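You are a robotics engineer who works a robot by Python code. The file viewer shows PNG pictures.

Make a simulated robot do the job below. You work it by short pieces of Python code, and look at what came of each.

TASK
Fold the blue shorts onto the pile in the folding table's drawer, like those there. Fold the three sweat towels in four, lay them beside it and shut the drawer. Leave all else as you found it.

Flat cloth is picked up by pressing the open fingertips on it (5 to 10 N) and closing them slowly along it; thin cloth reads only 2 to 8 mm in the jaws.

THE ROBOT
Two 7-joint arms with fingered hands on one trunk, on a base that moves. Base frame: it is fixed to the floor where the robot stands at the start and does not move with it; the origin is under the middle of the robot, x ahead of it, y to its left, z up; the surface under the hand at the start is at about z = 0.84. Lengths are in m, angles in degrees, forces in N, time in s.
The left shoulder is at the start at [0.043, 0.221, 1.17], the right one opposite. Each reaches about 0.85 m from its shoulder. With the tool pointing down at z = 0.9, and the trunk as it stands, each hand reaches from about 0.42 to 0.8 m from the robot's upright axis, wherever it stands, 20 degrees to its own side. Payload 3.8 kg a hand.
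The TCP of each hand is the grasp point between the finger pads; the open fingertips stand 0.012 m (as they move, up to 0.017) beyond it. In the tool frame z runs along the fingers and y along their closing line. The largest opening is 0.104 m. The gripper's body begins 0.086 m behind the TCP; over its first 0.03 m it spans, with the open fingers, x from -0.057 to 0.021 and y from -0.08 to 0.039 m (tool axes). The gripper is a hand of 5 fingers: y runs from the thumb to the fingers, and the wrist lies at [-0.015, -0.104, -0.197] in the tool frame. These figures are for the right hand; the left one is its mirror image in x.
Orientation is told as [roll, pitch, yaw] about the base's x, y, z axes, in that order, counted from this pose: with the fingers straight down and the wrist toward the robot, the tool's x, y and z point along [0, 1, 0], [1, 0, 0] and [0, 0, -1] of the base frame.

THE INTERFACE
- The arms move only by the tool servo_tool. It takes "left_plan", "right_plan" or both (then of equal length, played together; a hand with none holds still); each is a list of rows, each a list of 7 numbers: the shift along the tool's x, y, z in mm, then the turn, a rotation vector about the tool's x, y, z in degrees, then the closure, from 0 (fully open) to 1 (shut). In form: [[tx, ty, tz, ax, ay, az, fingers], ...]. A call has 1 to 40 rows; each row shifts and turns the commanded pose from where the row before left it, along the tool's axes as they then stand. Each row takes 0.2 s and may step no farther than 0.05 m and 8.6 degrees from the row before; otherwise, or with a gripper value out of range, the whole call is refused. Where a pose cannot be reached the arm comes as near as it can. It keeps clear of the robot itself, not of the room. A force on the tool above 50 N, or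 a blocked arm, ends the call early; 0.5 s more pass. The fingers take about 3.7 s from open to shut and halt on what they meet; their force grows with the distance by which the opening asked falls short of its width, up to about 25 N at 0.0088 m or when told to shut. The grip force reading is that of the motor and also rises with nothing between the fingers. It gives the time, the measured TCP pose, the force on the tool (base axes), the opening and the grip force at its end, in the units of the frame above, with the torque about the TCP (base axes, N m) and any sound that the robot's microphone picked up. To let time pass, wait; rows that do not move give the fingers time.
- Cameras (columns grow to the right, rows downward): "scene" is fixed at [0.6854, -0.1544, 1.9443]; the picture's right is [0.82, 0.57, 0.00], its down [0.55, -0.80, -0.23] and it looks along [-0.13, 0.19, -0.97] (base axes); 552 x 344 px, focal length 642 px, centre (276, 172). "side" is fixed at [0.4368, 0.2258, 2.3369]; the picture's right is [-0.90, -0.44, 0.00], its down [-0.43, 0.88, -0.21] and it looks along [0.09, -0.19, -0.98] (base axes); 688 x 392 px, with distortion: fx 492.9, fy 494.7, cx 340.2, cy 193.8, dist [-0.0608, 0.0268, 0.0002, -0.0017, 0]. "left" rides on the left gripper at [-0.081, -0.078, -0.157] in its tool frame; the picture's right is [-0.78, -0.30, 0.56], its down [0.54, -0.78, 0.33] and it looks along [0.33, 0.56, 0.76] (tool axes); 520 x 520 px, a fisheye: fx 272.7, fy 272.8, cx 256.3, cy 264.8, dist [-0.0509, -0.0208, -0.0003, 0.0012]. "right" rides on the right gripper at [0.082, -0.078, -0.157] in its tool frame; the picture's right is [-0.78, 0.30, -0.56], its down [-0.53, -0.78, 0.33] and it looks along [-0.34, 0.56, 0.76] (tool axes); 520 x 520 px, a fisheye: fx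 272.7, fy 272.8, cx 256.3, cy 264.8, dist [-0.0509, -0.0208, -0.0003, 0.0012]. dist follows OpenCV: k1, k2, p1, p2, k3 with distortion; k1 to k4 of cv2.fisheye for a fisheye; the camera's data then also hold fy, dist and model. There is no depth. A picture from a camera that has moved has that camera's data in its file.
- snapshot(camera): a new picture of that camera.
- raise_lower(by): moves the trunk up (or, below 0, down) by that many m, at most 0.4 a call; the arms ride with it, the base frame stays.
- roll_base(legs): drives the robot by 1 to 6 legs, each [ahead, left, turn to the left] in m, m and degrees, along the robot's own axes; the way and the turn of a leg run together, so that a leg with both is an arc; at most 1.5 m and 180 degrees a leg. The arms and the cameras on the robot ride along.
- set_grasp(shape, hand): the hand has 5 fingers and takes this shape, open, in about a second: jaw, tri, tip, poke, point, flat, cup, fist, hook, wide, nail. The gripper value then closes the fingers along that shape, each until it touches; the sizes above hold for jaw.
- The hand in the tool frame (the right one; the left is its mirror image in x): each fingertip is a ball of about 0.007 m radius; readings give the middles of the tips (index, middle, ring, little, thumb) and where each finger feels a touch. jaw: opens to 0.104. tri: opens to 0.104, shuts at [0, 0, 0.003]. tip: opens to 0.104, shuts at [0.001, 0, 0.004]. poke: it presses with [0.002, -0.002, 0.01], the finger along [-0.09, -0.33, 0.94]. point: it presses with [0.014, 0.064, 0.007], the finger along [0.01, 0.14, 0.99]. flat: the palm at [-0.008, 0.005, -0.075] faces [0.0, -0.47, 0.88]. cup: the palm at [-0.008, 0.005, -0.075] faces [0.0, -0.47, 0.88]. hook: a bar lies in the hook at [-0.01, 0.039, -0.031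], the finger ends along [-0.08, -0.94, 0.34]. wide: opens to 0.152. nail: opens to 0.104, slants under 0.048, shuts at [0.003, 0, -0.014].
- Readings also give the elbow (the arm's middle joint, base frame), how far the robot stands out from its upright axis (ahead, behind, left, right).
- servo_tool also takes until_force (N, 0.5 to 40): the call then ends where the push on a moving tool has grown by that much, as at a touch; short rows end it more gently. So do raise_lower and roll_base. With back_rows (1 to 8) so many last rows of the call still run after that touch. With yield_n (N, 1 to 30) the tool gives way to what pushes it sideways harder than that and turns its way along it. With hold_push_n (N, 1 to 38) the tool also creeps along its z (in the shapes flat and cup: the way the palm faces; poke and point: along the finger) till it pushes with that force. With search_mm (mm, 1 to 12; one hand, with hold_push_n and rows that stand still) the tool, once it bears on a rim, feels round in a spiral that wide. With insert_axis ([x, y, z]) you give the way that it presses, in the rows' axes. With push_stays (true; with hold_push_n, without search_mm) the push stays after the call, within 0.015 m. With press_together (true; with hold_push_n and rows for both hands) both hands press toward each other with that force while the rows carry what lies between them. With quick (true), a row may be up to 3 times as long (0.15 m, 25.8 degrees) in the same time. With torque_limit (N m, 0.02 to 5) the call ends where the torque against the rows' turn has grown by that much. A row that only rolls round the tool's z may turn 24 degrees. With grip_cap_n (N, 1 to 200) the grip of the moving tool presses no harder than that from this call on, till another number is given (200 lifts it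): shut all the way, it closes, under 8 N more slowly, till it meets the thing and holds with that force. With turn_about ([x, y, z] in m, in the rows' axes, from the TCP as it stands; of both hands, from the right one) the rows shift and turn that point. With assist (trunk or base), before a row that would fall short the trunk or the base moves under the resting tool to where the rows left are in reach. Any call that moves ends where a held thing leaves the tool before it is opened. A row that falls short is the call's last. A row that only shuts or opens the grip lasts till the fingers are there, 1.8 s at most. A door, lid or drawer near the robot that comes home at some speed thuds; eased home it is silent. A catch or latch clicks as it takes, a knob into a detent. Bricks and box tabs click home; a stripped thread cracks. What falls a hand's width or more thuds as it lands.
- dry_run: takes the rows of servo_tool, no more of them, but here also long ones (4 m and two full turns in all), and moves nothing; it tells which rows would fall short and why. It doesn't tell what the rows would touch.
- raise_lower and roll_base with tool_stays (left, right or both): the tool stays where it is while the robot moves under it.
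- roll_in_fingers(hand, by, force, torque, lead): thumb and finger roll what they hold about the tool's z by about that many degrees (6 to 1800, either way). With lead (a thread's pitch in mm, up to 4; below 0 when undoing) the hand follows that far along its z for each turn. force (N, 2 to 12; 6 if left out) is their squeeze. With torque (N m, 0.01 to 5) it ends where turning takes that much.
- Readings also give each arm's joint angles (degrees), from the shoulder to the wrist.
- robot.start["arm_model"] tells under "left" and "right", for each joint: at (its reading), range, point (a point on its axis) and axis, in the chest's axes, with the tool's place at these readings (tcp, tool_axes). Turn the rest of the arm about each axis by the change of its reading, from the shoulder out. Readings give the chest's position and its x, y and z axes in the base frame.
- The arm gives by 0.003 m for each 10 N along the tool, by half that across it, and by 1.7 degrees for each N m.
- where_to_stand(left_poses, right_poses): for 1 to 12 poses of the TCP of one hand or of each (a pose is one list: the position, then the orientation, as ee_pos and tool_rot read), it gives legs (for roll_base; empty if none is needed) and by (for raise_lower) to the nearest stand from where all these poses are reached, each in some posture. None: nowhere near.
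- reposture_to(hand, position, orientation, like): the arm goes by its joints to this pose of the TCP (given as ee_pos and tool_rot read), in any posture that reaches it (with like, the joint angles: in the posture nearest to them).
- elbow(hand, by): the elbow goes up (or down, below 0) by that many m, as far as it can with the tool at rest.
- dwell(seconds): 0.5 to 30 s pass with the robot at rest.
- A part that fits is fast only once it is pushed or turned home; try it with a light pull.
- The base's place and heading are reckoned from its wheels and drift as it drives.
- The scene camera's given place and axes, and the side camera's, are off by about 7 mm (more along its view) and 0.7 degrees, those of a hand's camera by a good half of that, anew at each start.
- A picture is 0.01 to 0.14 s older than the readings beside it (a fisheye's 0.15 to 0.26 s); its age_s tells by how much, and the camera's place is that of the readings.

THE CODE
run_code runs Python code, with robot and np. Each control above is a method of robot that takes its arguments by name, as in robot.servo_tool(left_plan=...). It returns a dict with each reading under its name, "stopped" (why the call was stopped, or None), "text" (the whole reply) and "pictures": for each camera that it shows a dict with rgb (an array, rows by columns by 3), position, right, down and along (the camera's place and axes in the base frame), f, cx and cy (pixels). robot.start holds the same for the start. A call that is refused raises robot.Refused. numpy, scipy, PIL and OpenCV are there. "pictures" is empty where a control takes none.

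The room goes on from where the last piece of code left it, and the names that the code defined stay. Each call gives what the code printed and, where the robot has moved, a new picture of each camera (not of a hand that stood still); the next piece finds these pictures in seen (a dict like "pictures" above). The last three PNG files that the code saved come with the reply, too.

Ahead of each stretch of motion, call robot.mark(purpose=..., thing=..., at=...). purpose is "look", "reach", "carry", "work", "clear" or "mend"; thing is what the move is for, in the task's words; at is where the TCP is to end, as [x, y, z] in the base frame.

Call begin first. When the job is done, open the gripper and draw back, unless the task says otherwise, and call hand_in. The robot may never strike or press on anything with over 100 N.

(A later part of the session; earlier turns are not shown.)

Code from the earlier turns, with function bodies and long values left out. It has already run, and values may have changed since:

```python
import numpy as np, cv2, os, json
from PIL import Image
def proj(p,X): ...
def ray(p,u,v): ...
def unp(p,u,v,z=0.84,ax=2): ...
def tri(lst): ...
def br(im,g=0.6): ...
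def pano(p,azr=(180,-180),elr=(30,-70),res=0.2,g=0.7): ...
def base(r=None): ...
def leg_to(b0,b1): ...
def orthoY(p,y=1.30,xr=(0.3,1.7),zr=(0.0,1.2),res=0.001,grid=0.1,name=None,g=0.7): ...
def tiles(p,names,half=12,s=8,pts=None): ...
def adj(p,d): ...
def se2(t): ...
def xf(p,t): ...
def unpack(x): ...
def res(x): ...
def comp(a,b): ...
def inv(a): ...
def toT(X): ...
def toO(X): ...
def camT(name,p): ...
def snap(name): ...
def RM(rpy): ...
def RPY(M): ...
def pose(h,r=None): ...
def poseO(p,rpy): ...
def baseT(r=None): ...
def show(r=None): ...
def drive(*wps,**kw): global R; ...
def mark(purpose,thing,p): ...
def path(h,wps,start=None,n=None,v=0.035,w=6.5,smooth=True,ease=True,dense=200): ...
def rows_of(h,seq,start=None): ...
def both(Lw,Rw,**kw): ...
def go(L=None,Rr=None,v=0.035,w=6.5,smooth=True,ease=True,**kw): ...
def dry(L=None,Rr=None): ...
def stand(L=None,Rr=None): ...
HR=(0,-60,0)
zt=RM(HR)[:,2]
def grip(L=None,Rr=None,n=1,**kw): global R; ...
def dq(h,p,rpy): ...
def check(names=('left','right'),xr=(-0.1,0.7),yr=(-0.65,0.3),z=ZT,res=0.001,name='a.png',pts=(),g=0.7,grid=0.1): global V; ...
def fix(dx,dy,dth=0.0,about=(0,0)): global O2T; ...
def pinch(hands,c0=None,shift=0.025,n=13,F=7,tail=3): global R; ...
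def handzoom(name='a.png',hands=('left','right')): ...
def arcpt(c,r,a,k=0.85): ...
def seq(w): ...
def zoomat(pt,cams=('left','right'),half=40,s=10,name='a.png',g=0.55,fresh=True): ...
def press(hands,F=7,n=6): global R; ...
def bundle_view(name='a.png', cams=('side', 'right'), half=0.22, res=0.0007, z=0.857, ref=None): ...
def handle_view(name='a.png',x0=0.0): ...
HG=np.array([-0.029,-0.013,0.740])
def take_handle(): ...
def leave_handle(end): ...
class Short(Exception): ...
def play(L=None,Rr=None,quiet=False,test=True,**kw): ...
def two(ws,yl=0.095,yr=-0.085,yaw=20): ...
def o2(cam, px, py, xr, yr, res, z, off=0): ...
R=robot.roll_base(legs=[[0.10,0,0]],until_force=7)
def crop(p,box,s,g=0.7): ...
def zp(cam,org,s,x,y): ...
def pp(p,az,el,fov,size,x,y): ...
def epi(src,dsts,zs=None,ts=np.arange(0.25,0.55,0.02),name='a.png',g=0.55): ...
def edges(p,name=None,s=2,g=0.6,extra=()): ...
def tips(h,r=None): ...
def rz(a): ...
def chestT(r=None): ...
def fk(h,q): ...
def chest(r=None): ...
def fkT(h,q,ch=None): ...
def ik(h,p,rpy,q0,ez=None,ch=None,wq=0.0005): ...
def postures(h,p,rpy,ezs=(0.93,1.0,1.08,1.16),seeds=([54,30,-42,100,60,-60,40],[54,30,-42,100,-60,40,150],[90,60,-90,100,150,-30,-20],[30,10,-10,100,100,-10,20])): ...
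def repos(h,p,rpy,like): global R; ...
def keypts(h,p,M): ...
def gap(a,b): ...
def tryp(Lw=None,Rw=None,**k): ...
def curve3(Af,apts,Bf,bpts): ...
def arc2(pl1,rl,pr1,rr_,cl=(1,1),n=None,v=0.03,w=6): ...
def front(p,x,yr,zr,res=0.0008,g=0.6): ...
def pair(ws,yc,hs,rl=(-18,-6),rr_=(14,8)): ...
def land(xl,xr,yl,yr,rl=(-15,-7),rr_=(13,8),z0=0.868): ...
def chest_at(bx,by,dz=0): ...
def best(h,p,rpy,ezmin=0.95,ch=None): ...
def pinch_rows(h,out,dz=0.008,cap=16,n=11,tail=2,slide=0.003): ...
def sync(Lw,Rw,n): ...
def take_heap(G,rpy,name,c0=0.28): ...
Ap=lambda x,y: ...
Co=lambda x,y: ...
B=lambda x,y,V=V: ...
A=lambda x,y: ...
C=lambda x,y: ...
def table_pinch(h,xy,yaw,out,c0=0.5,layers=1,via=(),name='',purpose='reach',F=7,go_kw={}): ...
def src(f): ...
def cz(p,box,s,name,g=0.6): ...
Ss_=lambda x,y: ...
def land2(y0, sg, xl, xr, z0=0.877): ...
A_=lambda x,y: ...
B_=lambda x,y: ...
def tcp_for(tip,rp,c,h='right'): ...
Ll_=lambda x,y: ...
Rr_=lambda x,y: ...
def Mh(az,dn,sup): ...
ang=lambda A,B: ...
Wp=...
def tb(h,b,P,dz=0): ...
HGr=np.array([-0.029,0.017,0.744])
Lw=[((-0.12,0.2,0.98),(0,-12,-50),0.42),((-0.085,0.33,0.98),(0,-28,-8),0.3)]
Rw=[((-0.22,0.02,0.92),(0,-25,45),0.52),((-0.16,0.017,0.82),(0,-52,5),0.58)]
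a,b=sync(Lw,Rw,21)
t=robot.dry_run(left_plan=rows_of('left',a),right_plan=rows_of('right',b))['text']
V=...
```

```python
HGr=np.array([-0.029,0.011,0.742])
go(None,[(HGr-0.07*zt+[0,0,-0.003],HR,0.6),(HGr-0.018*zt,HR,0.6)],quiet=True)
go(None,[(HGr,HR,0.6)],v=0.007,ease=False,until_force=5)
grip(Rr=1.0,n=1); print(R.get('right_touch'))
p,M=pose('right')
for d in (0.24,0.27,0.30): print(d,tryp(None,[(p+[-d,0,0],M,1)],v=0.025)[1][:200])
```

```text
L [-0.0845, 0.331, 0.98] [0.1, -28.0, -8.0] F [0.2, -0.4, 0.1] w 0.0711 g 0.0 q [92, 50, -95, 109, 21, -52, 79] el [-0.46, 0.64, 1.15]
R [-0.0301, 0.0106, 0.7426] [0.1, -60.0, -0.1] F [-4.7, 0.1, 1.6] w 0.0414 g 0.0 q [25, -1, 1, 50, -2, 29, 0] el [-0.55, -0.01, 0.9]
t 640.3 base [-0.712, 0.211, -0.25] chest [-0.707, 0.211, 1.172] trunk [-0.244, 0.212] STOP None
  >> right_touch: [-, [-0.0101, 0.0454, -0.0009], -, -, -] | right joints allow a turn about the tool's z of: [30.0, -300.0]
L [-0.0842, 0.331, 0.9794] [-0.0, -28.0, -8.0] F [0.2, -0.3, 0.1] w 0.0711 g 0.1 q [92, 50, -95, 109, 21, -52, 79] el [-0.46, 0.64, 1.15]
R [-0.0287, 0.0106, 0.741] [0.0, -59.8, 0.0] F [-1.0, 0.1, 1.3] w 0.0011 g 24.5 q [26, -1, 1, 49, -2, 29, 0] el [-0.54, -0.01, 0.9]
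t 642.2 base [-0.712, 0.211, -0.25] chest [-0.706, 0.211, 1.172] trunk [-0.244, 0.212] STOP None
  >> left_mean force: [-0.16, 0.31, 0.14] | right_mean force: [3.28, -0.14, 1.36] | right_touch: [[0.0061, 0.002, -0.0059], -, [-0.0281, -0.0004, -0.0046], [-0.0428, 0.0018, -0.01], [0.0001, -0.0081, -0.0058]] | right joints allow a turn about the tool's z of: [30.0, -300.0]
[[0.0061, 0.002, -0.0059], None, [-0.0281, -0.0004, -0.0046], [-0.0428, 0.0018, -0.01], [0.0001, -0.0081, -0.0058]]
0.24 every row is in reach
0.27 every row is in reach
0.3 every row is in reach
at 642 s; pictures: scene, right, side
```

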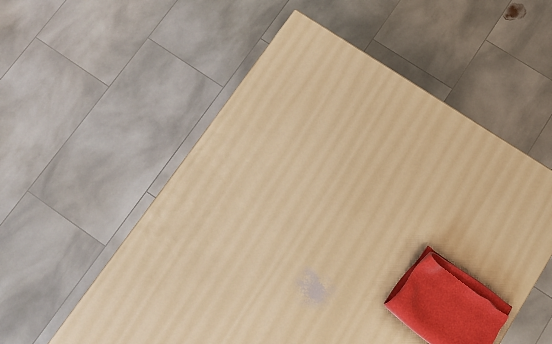

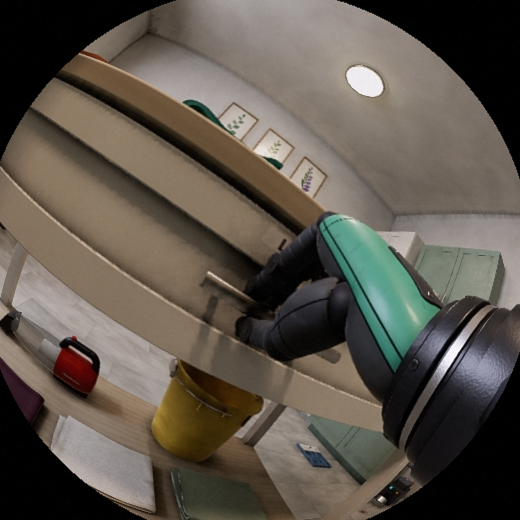

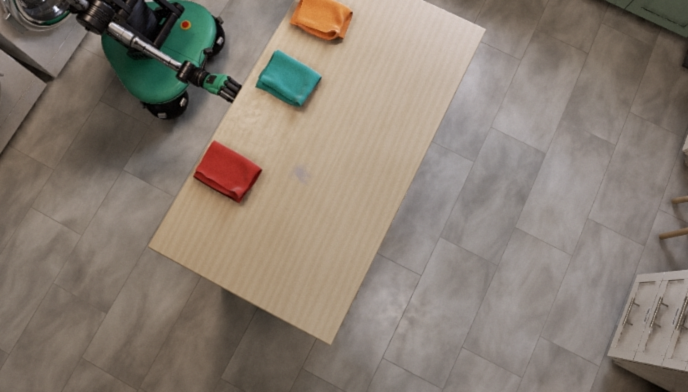

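```python
p,M=pose('right'); mark('work',"folding table's drawer",p+[-0.292,0,0])
d=np.r_[0.004,0.01,0.016,[0.022]*10,0.016,0.012,0.008,0.004,0.002]; print(d.sum())
play(None,[(p+[-x,0,0],M,1) for x in np.cumsum(d)],yield_n=8); print(R['text'][-300:])
check(('left','side'),xr=(-0.35,0.25),yr=(-0.55,0.58),z=0.69,res=0.00125,grid=0.1)
```

```text
0.292
L [-0.0839, 0.3315, 0.9791] [-0.0, -27.9, -8.0] F [0.1, -0.5, 0.1] w 0.0711 g 0.1 q [92, 50, -95, 109, 21, -52, 79] el [-0.46, 0.64, 1.15]
R [-0.3197, 0.0156, 0.7378] [-1.4, -59.9, 0.5] F [1.0, 7.1, 0.1] w 0.0 g 24.7 q [-31, -3, 0, 102, -2, 33, -1] el [-0.82, 0.0, 0.92]
t 646.1 base [-0.712, 0.211, -0.25] chest [-0.706, 0.211, 1.172] trunk [-0.244, 0.212] STOP None
  >> right_touch: [[0.0074, 0.0033, -0.0048], [-0.0115, 0.0013, -0.0034], [-0.0281, 0.0016, -0.0053], [-0.0421, 0.0029, -0.0094], [0.0027, -0.0069, -0.0063]] | right joints allow a turn about the tool's z of: [0.0, -100.0]
ut the tool's z of: [0.0, -100.0]
trunk travel left (down, up): [-0.244, 0.212]
robot x, y, heading: [1.7059, -0.4749, 177.1]
stands out: [0.68, 0.37, 0.49, 0.32]
chest position: [1.6995, -0.475, 1.1721]
chest axes: [[-0.9917, 0.0467, -0.1199], [-0.0469, -0.9989, -0.0007], [-0.1198, 0.0049, 0.9928]]
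at 646 s; pictures: scene, right, side, a.png
```

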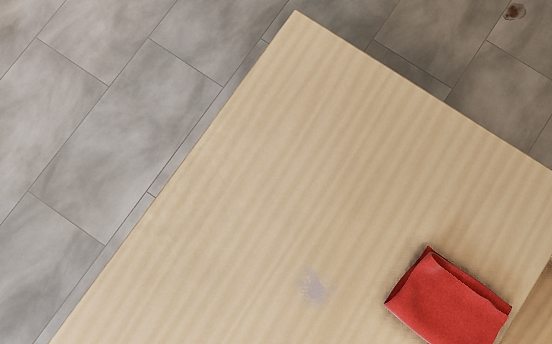

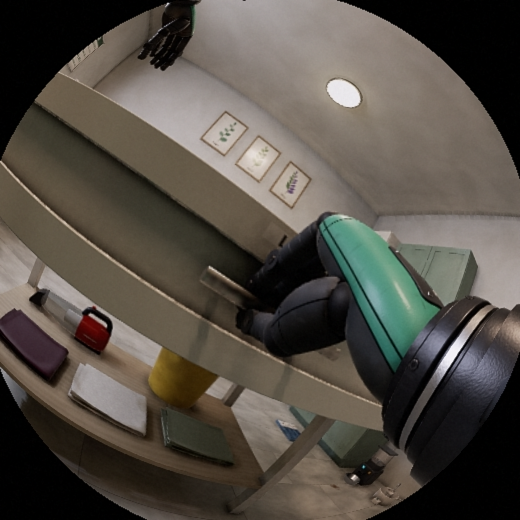

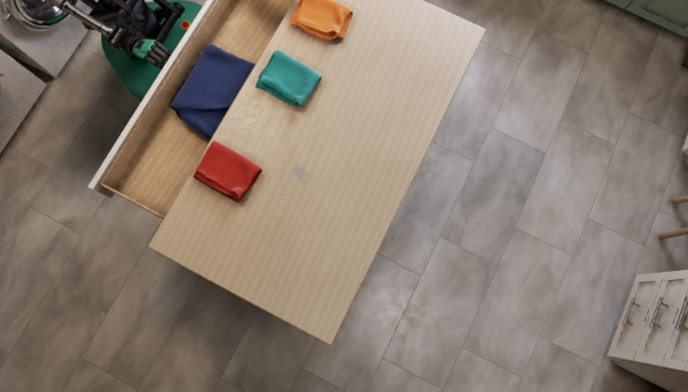

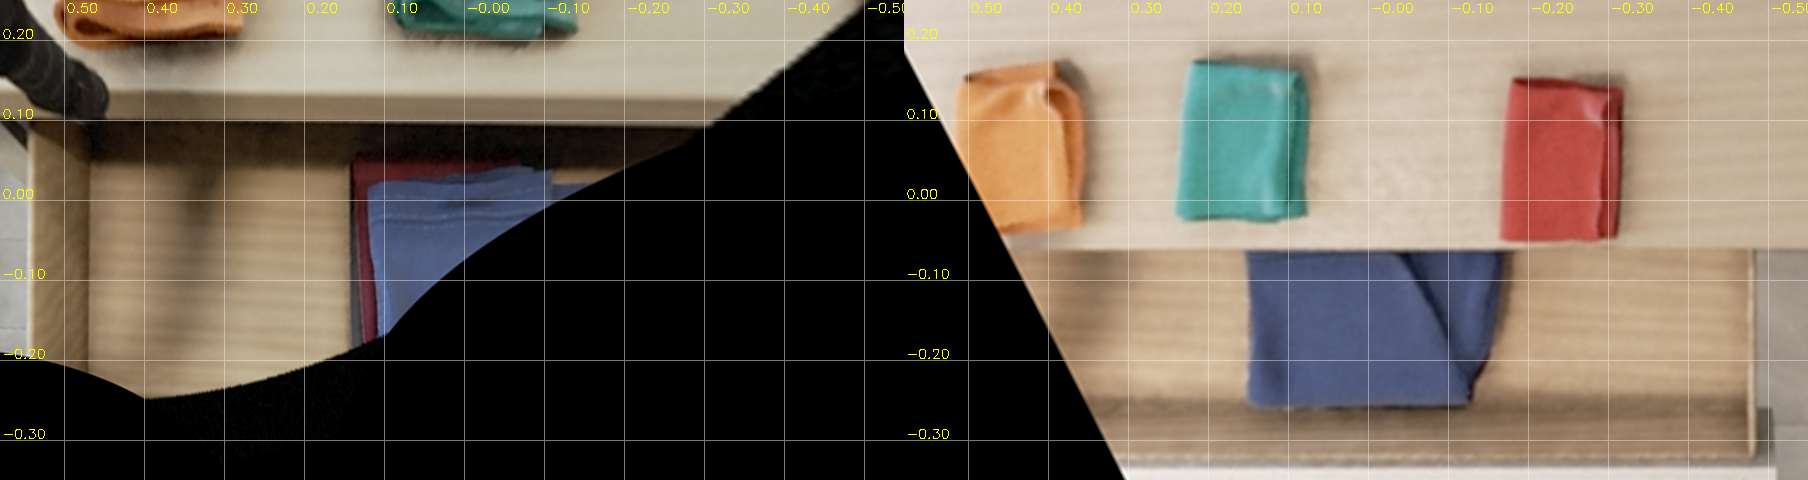

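```python
p,M=pose('right'); end=((-0.085,0.09,0.96),(0,-35,6),0.25)
Rw=[(p+[-0.012,0.002,0.006],HR,0.66),(p+[-0.03,0.002,0.017],HR,0.66),(p+[-0.04,-0.005,0.06],(0,-50,8),0.62),(p+[-0.02,-0.005,0.14],(0,-40,12),0.55),((-0.22,0.04,0.94),(0,-35,10),0.4),end]
print(tryp(None,Rw))
mark('clear',"drawer's handle",end[0])
grip(Rr=0.66)
p,M=pose('right')
go(None,Rw)
V={n:snap(n) for n in ['left','right','side']}
Image.fromarray(np.hstack([edges(V['left'],s=1.7),edges(V['right'],s=1.7)])).save('b.png')
check(('left','right'),xr=(-0.05,0.27),yr=(-0.05,0.6),z=0.846,res=0.0007,grid=0.05)
```

```text
(20, 'right hand would fall short: row 10, 11, 12 (row 10: joint 4 at its end (1 is at the shoulder); short by 0.012 m and 2.0 degrees; another posture of the arm reaches the last pose; with assist the robot looks for a place from which')
L [-0.0847, 0.3309, 0.9797] [0.1, -28.0, -8.0] F [0.2, -0.4, -0.1] w 0.0711 g 0.1 q [92, 50, -95, 109, 21, -52, 79] el [-0.46, 0.64, 1.15]
R [-0.3202, 0.0161, 0.7369] [-2.6, -59.9, 1.7] F [-4.5, -0.0, 0.8] w 0.0342 g 0.0 q [-31, -3, 0, 101, -2, 34, -2] el [-0.82, 0.0, 0.92]
t 648.7 base [-0.712, 0.211, -0.25] chest [-0.707, 0.211, 1.172] trunk [-0.244, 0.212] STOP None
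  >> left_mean force: [-0.13, 0.42, -0.06] | right_mean force: [2.71, -0.58, 0.92] | right_touch: [-, [-0.0113, 0.0417, 0.0004], -, -, -] | right joints allow a turn about the tool's z of: [0.0, -100.0]
Traceback (most recent call last):
  File "code231", line 7, in <module>
    go(None,Rw)
    ~~^^^^^^^^^
  File "code19", line 92, in go
    return play(a,b,**kw)
  File "code64", line 17, in play
    if 'fall short' in t: raise Short(t[:900])
                          ^^^^^^^^^^^^^^^^^^^^
Short: right hand would fall short: row 1 (row 1: the arm would meet the robot's body; short by 0.021 m and 3.0 degrees; another posture of the arm reaches the last pose; with assist the robot looks for a place from which the rows are in reach)
right fingertips at the last pose, as now bent (base frame): [[1.065, -0.322, 0.979], [1.065, -0.304, 0.978], [1.064, -0.287, 0.981], [1.071, -0.271, 0.992], [1.107, -0.313, 0.95]]
at 649 s; pictures: scene, right, side
```

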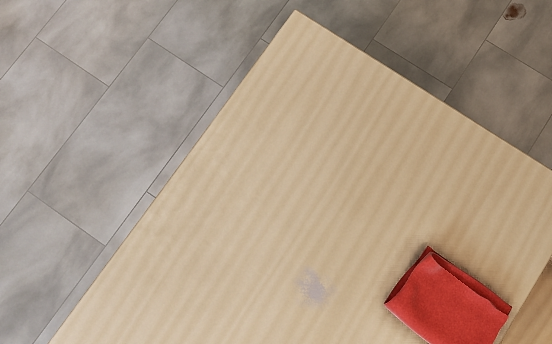

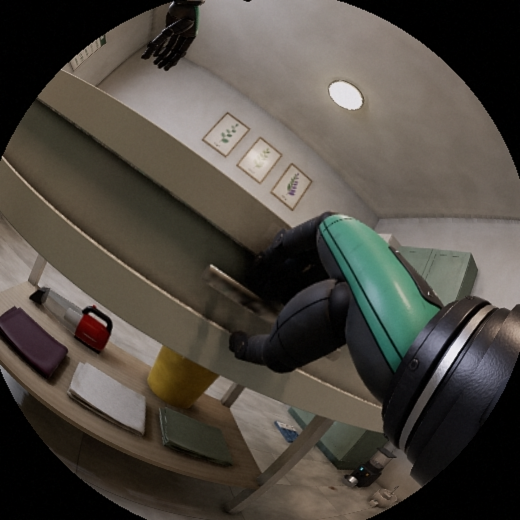

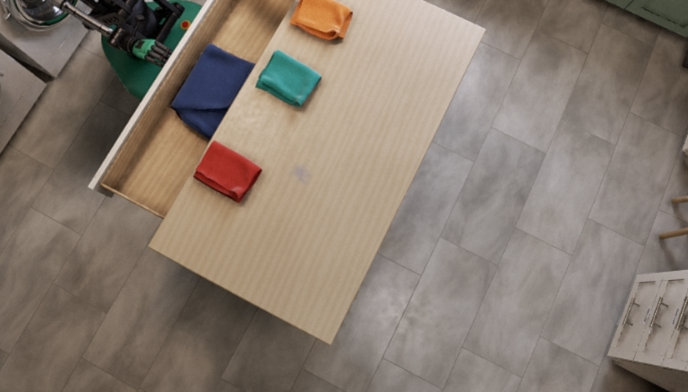

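```python
drive((-0.747,0.213,-0.25))
p,M=pose('right')
for Rw in ([(p+[0,-0.012,0.03],(0,-55,8),0.64),(p+[0.005,-0.025,0.085],(0,-42,14),0.6),(p+[0.045,-0.02,0.14],(0,-32,16),0.52),((-0.2,0.04,0.92),(0,-32,12),0.4),end],
           [(p+[0.003,-0.02,0.03],(0,-52,12),0.64),(p+[0.01,-0.04,0.085],(0,-36,20),0.6),(p+[0.06,-0.03,0.125],(0,-26,20),0.52),((-0.18,0.04,0.90),(0,-30,12),0.4),end]):
    r=tryp(None,Rw); print(r)
    if 'short' not in r[1]: break
if 'short' not in r[1]:
    go(None,Rw)
    V={n:snap(n) for n in ['left','right','side']}
    Image.fromarray(np.hstack([edges(V['left'],s=1.7),edges(V['right'],s=1.7)])).save('b.png')
    check(('left','right'),xr=(-0.05,0.27),yr=(-0.05,0.6),z=0.842,res=0.0007,grid=0.05)
```

```text
L [-0.1195, 0.3331, 0.9789] [-0.0, -27.9, -8.0] F [0.1, -0.3, 0.0] w 0.0714 g 0.1 q [92, 50, -95, 109, 21, -52, 79] el [-0.49, 0.64, 1.15]
R [-0.3551, 0.0183, 0.7367] [-2.7, -59.8, 1.7] F [-2.4, 0.4, 1.6] w 0.0346 g 0.1 q [-31, -3, 0, 101, -2, 33, -2] el [-0.86, 0.01, 0.92]
t 650.2 base [-0.745, 0.212, 0.05] chest [-0.741, 0.213, 1.172] trunk [-0.244, 0.212] STOP None
(16, 'every row is in reach')
L [-0.12, 0.3331, 0.9794] [0.1, -28.0, -8.0] F [-0.2, -0.0, -0.1] w 0.0714 g 0.1 q [92, 50, -95, 109, 21, -52, 79] el [-0.49, 0.64, 1.15]
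R [-0.0853, 0.0912, 0.9603] [0.0, -34.9, 6.3] F [-1.4, -0.1, 0.9] w 0.0798 g 0.1 q [33, 15, -22, 102, 0, -52, 24] el [-0.55, -0.07, 0.92]
t 653.9 base [-0.745, 0.212, 0.05] chest [-0.742, 0.213, 1.172] trunk [-0.244, 0.212] STOP None
  >> right joints allow a turn about the tool's z of: [60.0, -210.0]
at 654 s; pictures: scene, right, left, side, b.png, a.png
```

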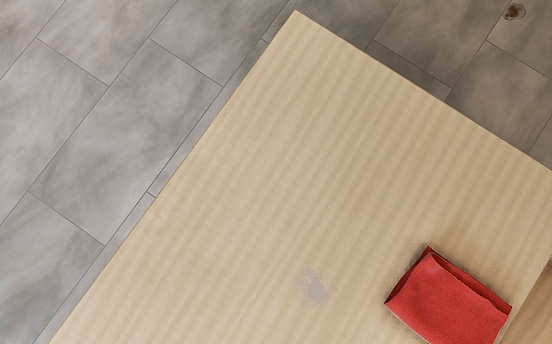

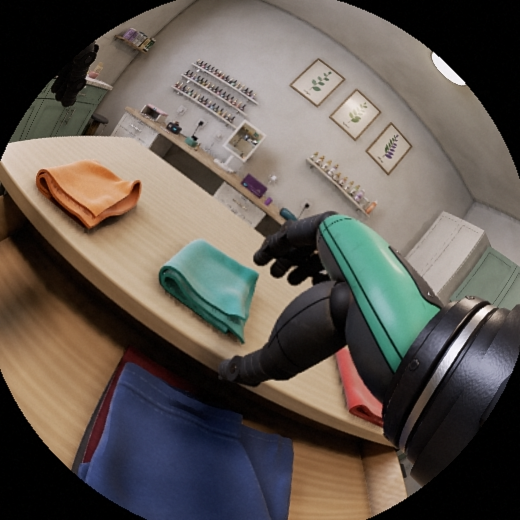

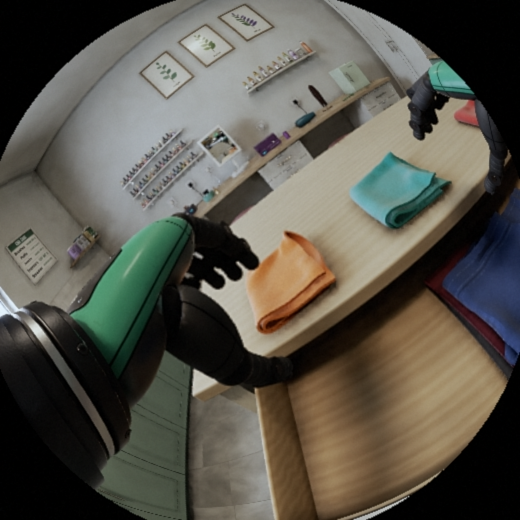

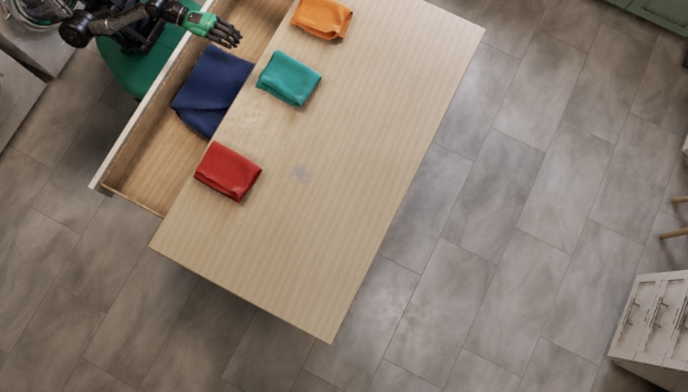

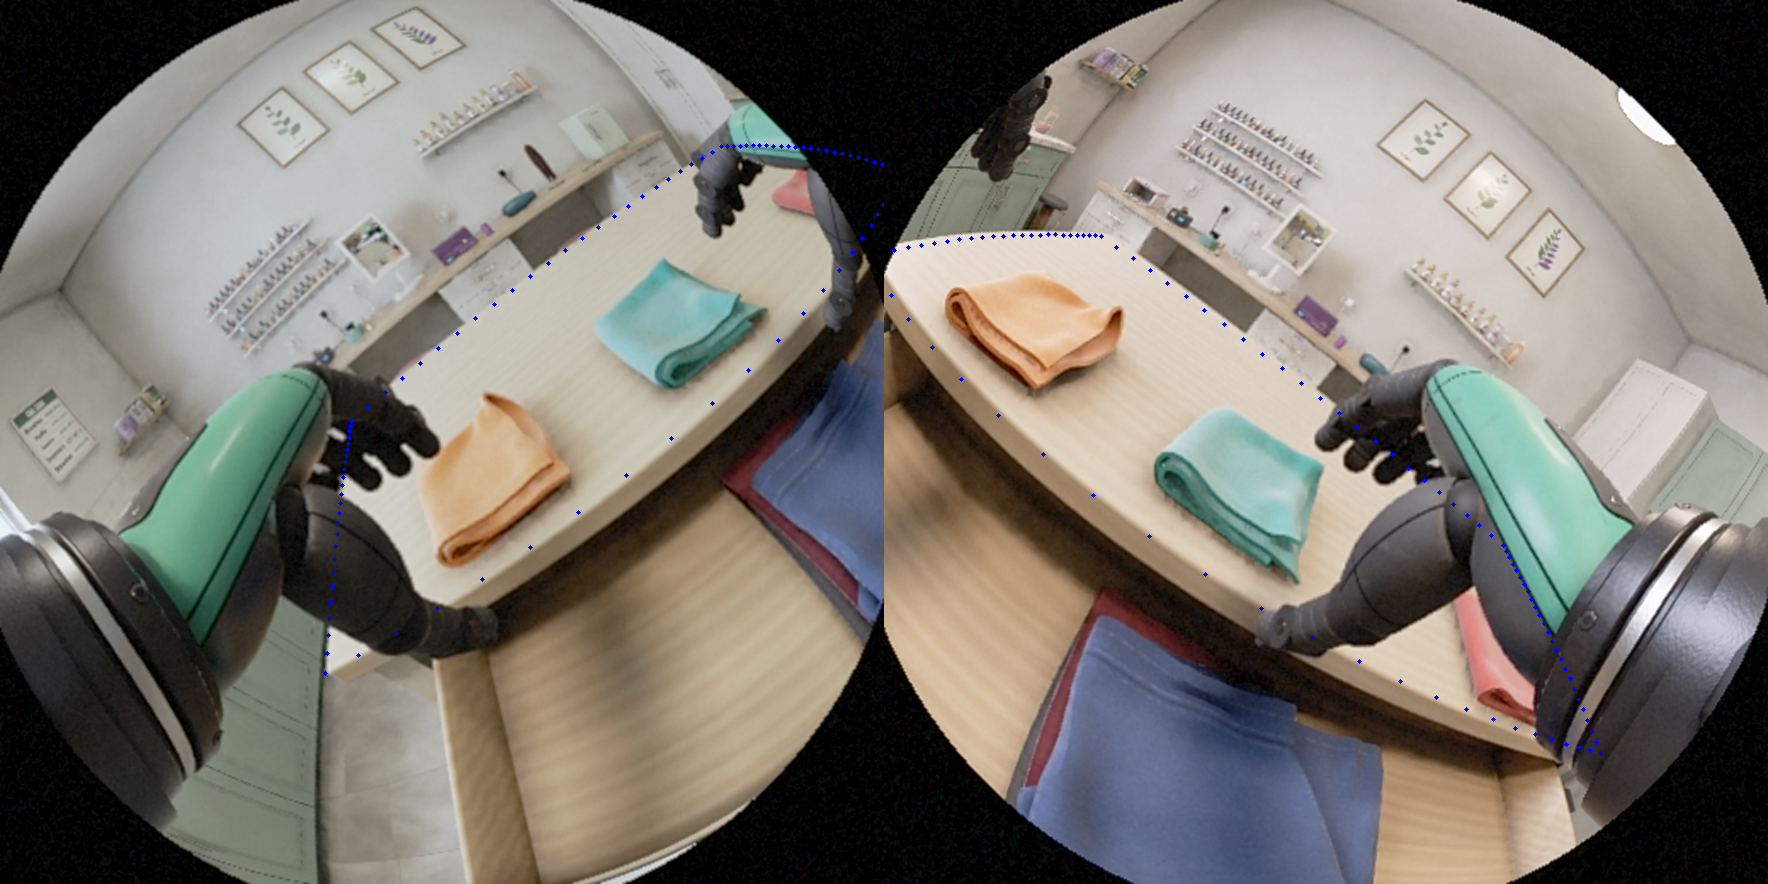

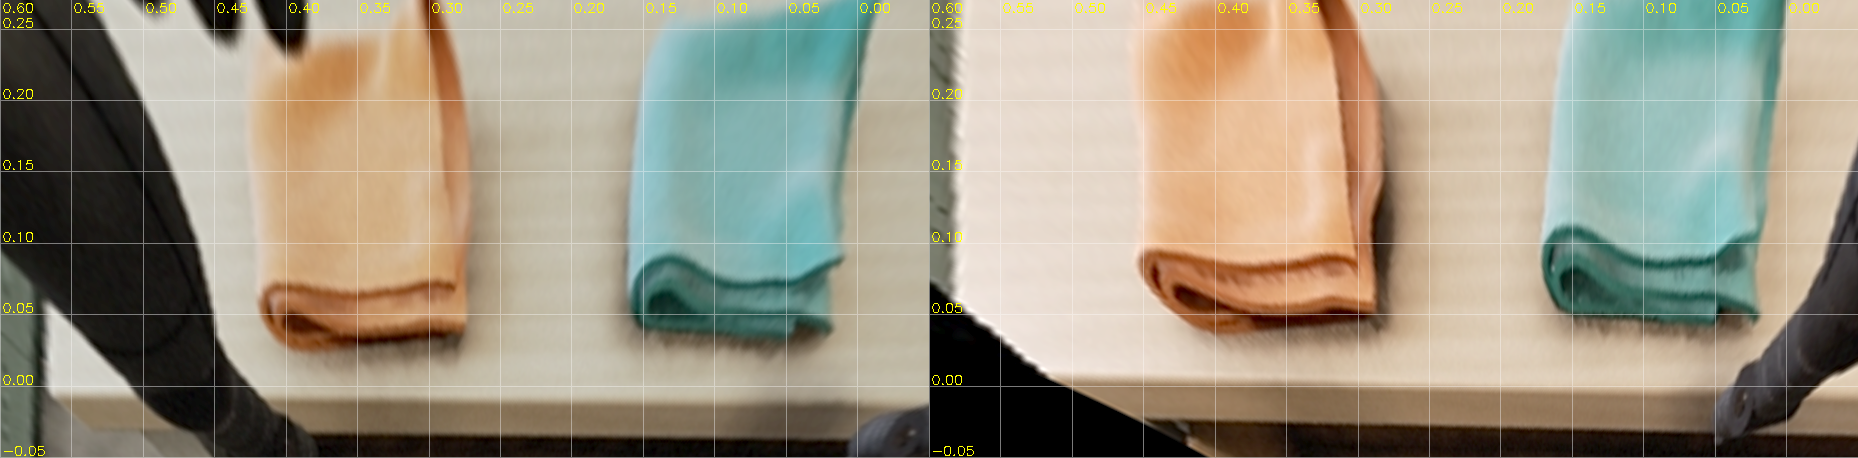

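```python
def plane(p,xr,yr,z,res=0.002):
    X,Y=np.meshgrid(np.arange(xr[1],xr[0],-res),np.arange(yr[1],yr[0],-res),indexing='ij'); uv=proj(p,np.stack([X,Y,np.full_like(X,z)],-1)).astype(np.float32)
    return cv2.remap(p['rgb'],uv[...,0],uv[...,1],cv2.INTER_LINEAR).astype(np.float32).mean(2)
from scipy.ndimage import gaussian_filter as gf
for z in np.arange(0.66,0.725,0.005):
    A=np.log(plane(V['left'],(-0.1,0.06),(0.2,0.42),z)+5); B=np.log(plane(V['right'],(-0.1,0.06),(0.2,0.42),z)+5)
    hp=lambda I:gf(I,1.5)-gf(I,15)
    A,B=hp(A),hp(B); print(round(z,3),round(float(np.corrcoef(A.ravel(),B.ravel())[0,1]),3),end=' | ')
print()
print('maroon corner',tri([(V['left'],722/1.7,482/1.7),(V['right'],(1102-884)/1.7,590/1.7)]))
print('blue corner',tri([(V['left'],752/1.7,485/1.7),(V['right'],(1100-884)/1.7,616/1.7)]))
print('floor/wall',[unp(V['left'],490/1.7,655/1.7,z=z).round(3) for z in (0.68,0.69,0.70)],[unp(V['left'],538/1.7,875/1.7,z=z).round(3) for z in (0.68,0.69,0.70)])
check(('left','right'),xr=(-0.3,0.15),yr=(-0.05,0.6),z=0.69,res=0.0007,grid=0.05)
```

```text
0.66 0.011 | 0.665 0.033 | 0.67 0.072 | 0.675 0.135 | 0.68 0.214 | 0.685 0.296 | 0.69 0.371 | 0.695 0.424 | 0.7 0.456 | 0.705 0.472 | 0.71 0.479 | 0.715 0.481 | 0.72 0.48 | 
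maroon corner (array([0.03200897, 0.14919993, 0.71881789]), [1.7992381964530555, 1.9444514078212922])
blue corner (array([-0.0221013 ,  0.14139809,  0.75109022]), [2.3452455822150804, 2.5883494692143763])
floor/wall [array([0.052, 0.47 , 0.68 ]), array([0.044, 0.465, 0.69 ]), array([0.036, 0.46 , 0.7  ])] [array([-0.241,  0.477,  0.68 ]), array([-0.242,  0.472,  0.69 ]), array([-0.242,  0.467,  0.7  ])]
at 654 s; pictures: a.png
```

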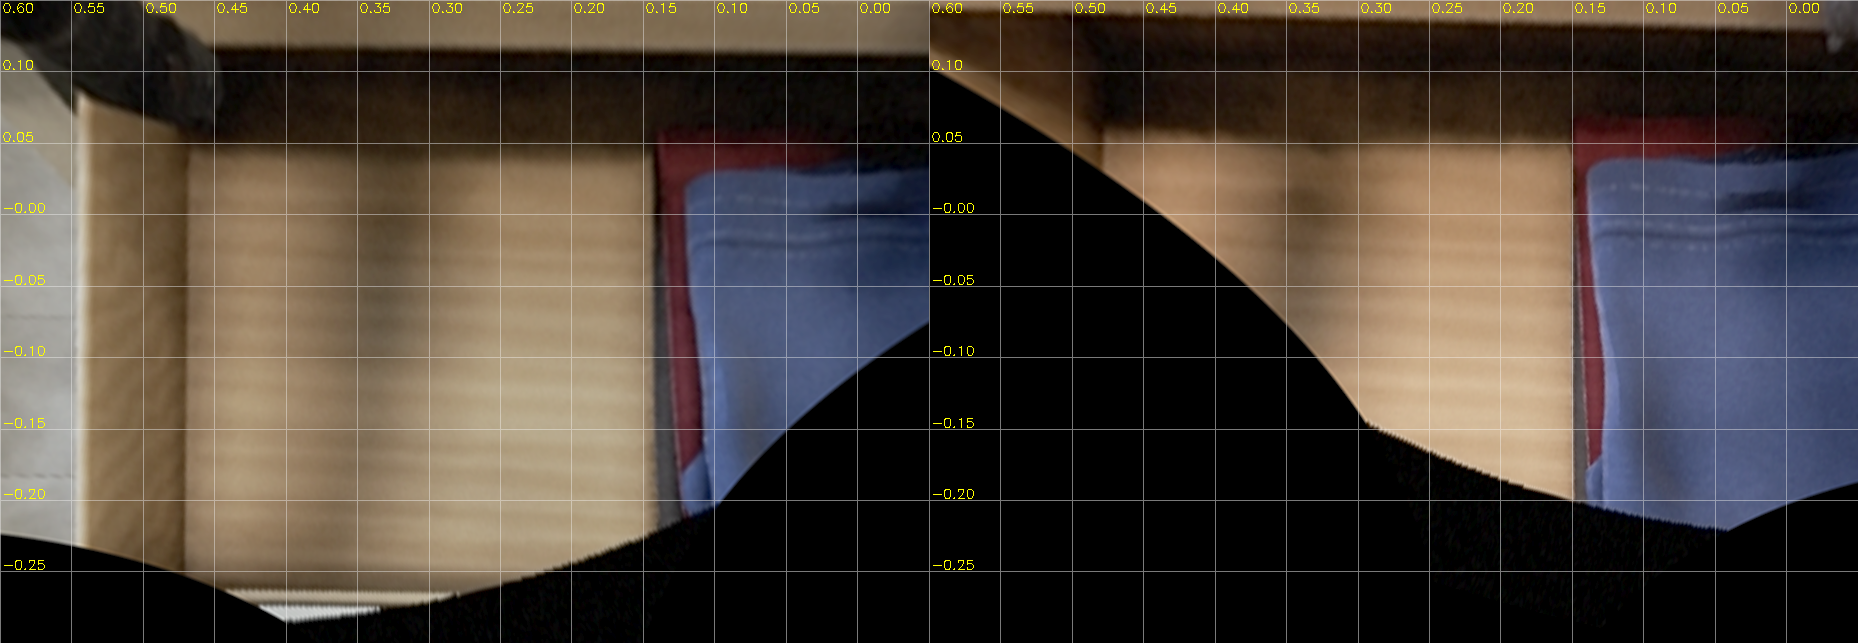

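```python
def slide_to_edge(h,y,xf,name,yaw=0,c=0.1,zf=0.865):
    rp=(0,-45,yaw); T=lambda x,z: tcp_for((x,y,z),rp,c)
    mark('reach',name,T(xf,zf))
    W=[(T(xf-0.05,zf+0.05),rp,c),(T(xf-0.018,zf+0.022),rp,c),(T(xf,zf+0.014),rp,c)]
    k='L' if h=='left' else 'Rr'
    go(**{k:W},quiet=True,v=0.03)
    go(**{k:[(T(xf,zf-0.012),rp,c)]},v=0.004,ease=False,until_force=2.5)
    print(tips(h).round(3),R.get(h+'_touch'))
slide_to_edge('left',0.345,0.06,'orange sweat towel')
V={n:snap(n) for n in ['left','right']}
zoomat((0.03,0.35,0.85),cams=(V['left'],V['right']),half=75,s=6)
```

```text
L [0.0181, 0.345, 0.8267] [-0.4, -45.3, 0.3] F [-0.3, -0.0, 2.0] w 0.0946 g 0.0 q [69, 21, -92, 53, -34, -38, 121] el [-0.45, 0.51, 1.04]
R [-0.0857, 0.0908, 0.9603] [0.0, -35.0, 6.2] F [-1.4, -0.5, 0.7] w 0.0798 g 0.0 q [34, 16, -23, 102, 0, -52, 25] el [-0.55, -0.08, 0.93]
t 657.9 base [-0.745, 0.212, 0.05] chest [-0.742, 0.213, 1.172] trunk [-0.244, 0.212] STOP stopped in row 7 (left hand): the force on the tool changed by as much as was asked; the commanded pose now lies on the row's line, as far along as the tool got
  >> left joints allow a turn about the tool's z of: [40.0, -70.0] | stopped in row 7 (left hand): the force on the tool changed by as much as was asked; the commanded pose now lies on the row's line, as far along as the tool got
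[[ 0.058  0.34   0.863]
 [ 0.06   0.356  0.863]
 [ 0.057  0.373  0.865]
 [ 0.043  0.388  0.874]
 [-0.018  0.346  0.785]] None
at 658 s; pictures: scene, left, side, a.png
```

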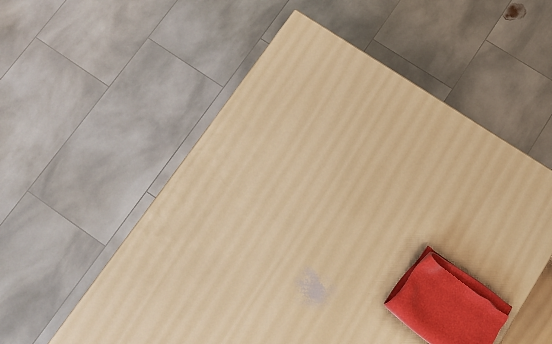

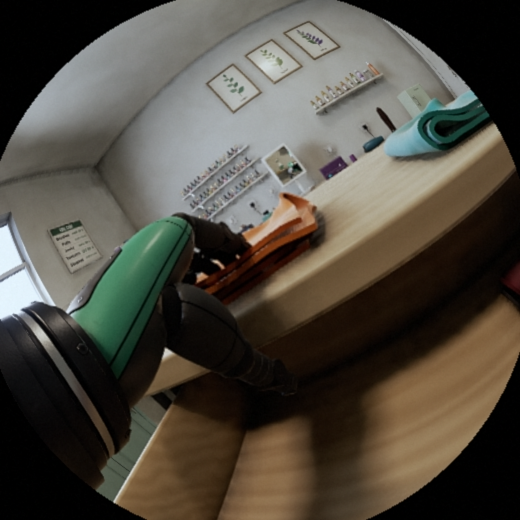

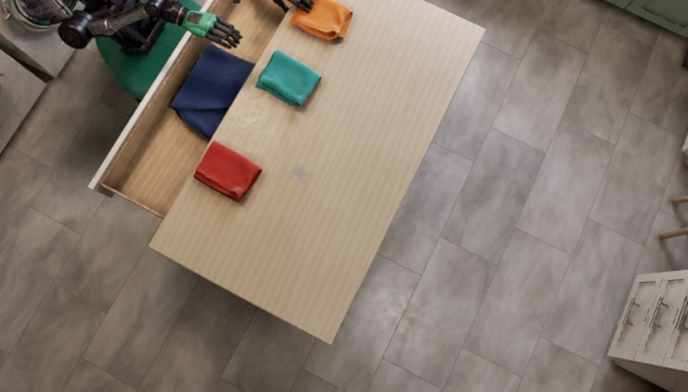

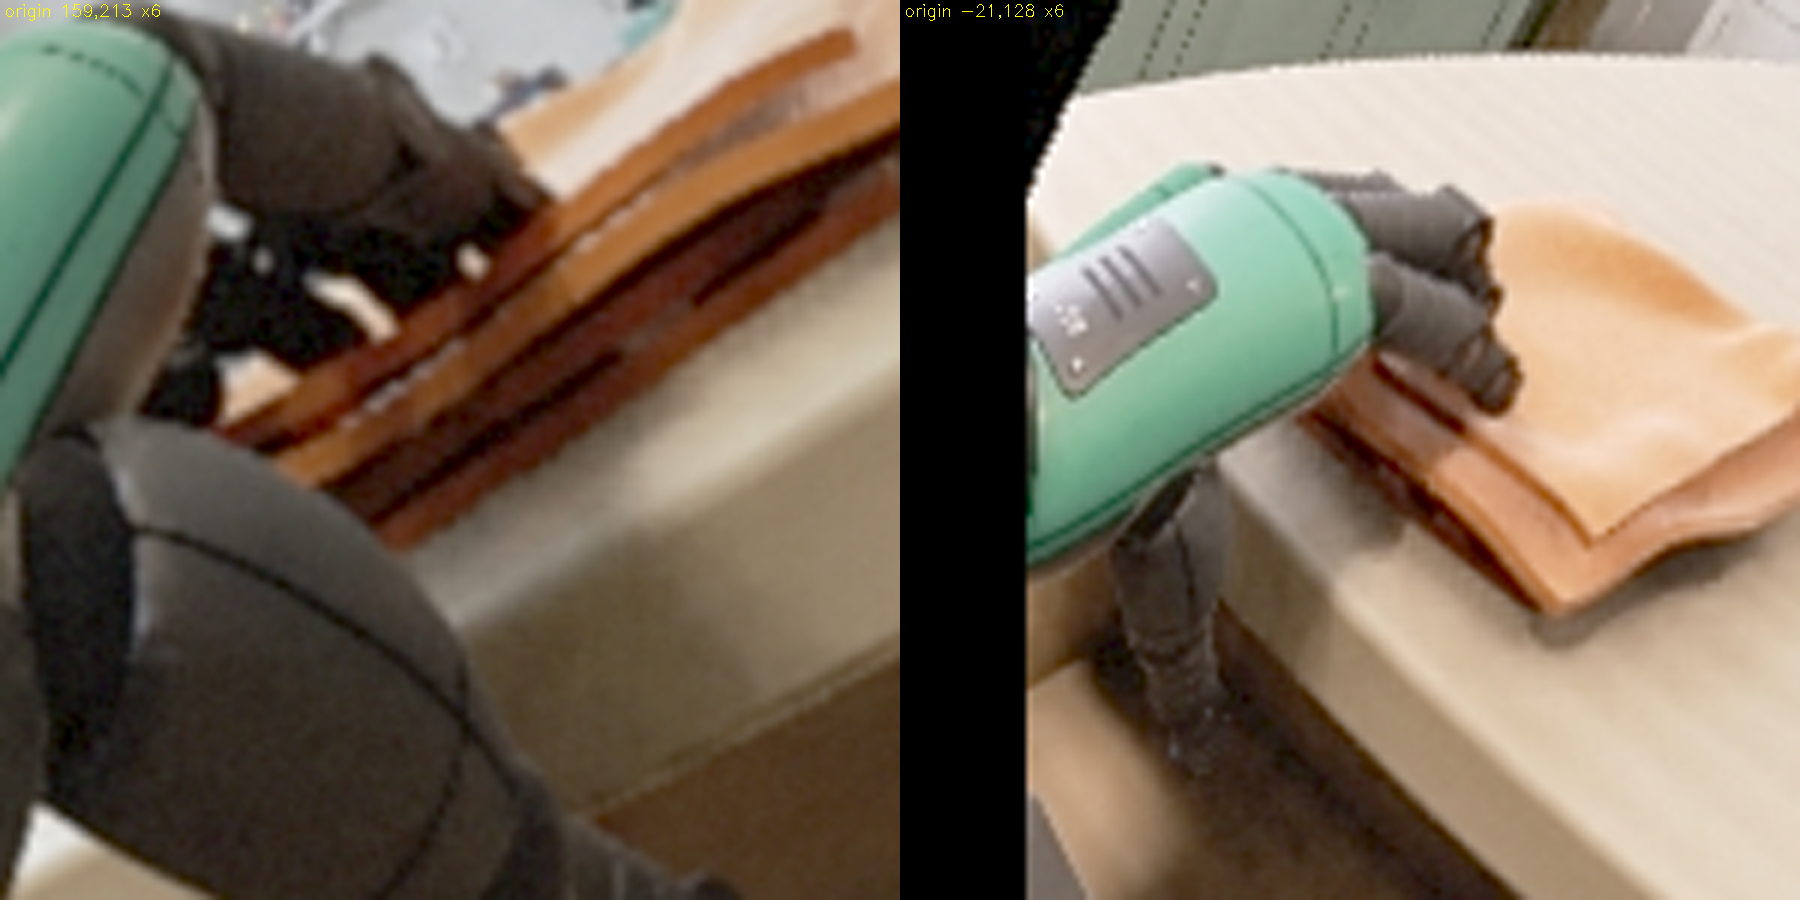

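```python
p,M=pose('left'); mark('work','orange sweat towel',p+[-0.056,0,0])
d=np.cumsum([0.004,0.008,0.01,0.01,0.01,0.008,0.004,0.002])
play([(p+[-x,0,-0.0007],M,0.1) for x in d],None); print(tips('left').round(3))
V={n:snap(n) for n in ['left','right']}
zoomat((0.0,0.35,0.845),cams=(V['left'],V['right']),half=75,s=6)
```

```text
L [-0.0368, 0.3446, 0.8266] [-0.3, -45.3, 0.2] F [1.2, -0.2, 1.9] w 0.0939 g 0.1 q [68, 31, -93, 73, -32, -48, 116] el [-0.47, 0.56, 1.04]
R [-0.0857, 0.0908, 0.9604] [0.0, -35.0, 6.2] F [-1.3, -0.5, 0.9] w 0.0798 g 0.0 q [34, 16, -23, 102, 0, -52, 25] el [-0.55, -0.08, 0.93]
t 659.8 base [-0.745, 0.212, 0.05] chest [-0.742, 0.213, 1.172] trunk [-0.244, 0.212] STOP None
  >> left joints allow a turn about the tool's z of: [50.0, -140.0]
[[ 0.003  0.339  0.862]
 [ 0.004  0.355  0.862]
 [ 0.002  0.373  0.865]
 [-0.012  0.387  0.874]
 [-0.073  0.345  0.785]]
at 660 s; pictures: scene, left, side, a.png
```

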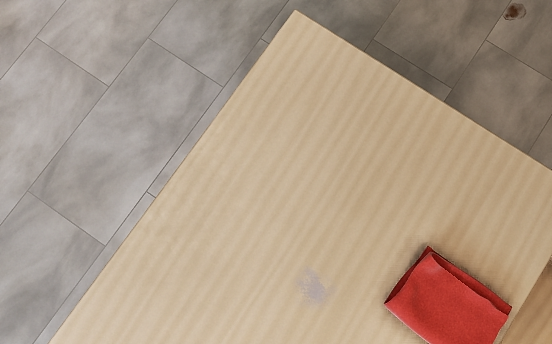

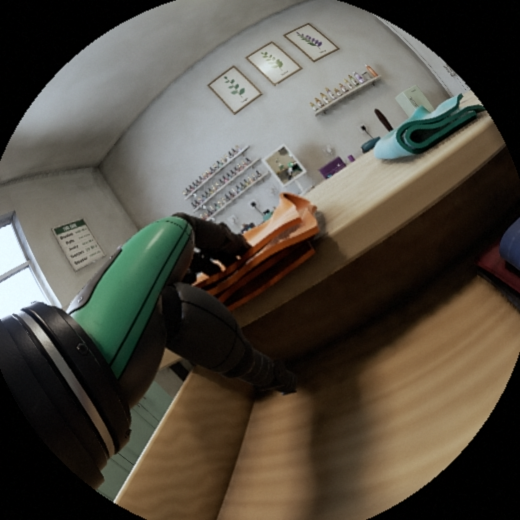

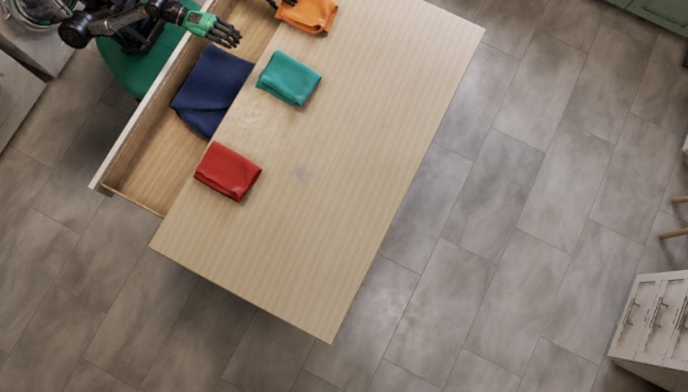

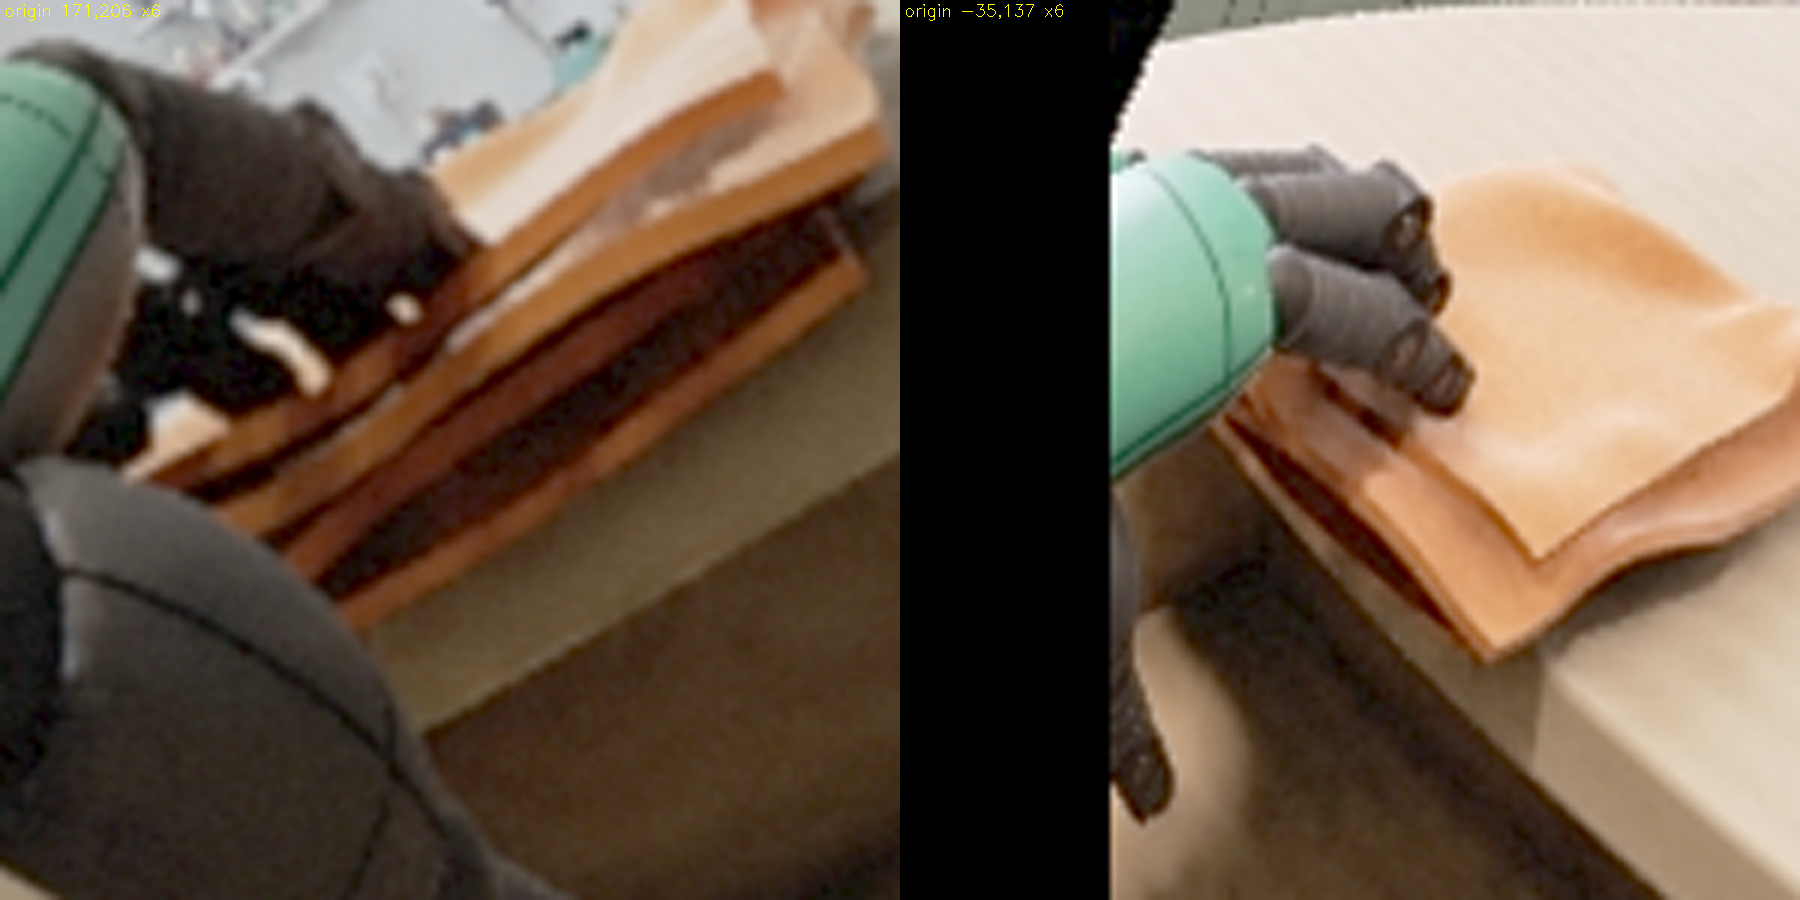

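```python
show()
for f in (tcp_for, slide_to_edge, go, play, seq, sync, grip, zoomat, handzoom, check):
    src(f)
```

```text
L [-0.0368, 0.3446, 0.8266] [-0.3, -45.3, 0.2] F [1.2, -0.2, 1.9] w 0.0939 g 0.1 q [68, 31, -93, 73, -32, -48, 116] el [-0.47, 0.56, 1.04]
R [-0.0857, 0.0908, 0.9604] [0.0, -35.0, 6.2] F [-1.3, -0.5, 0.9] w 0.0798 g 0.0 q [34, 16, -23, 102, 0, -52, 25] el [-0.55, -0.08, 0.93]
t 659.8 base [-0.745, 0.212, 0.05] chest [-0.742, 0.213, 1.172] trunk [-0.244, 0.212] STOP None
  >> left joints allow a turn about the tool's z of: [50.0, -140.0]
at 660 s; pictures: none, as the robot has not moved
```

```python
print(tips('left').round(3), R.get('left_touch'))
ims=[snap(c)['rgb'] for c in ('left','right')]
Image.fromarray(np.hstack([cv2.resize(br(i,0.7),None,fx=1.7,fy=1.7) for i in ims])).save('a.png')
Image.fromarray(cv2.resize(br(snap('side')['rgb'],0.7),None,fx=2.4,fy=2.4,interpolation=cv2.INTER_CUBIC)).save('b.png')
zoomat((-0.01,0.345,0.845),cams=('left','right'),half=70,s=6,name='c.png')
```

```text
[[ 0.003  0.339  0.862]
 [ 0.004  0.355  0.862]
 [ 0.002  0.373  0.865]
 [-0.012  0.387  0.874]
 [-0.073  0.345  0.785]] None
at 660 s; pictures: a.png, b.png, c.png
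```

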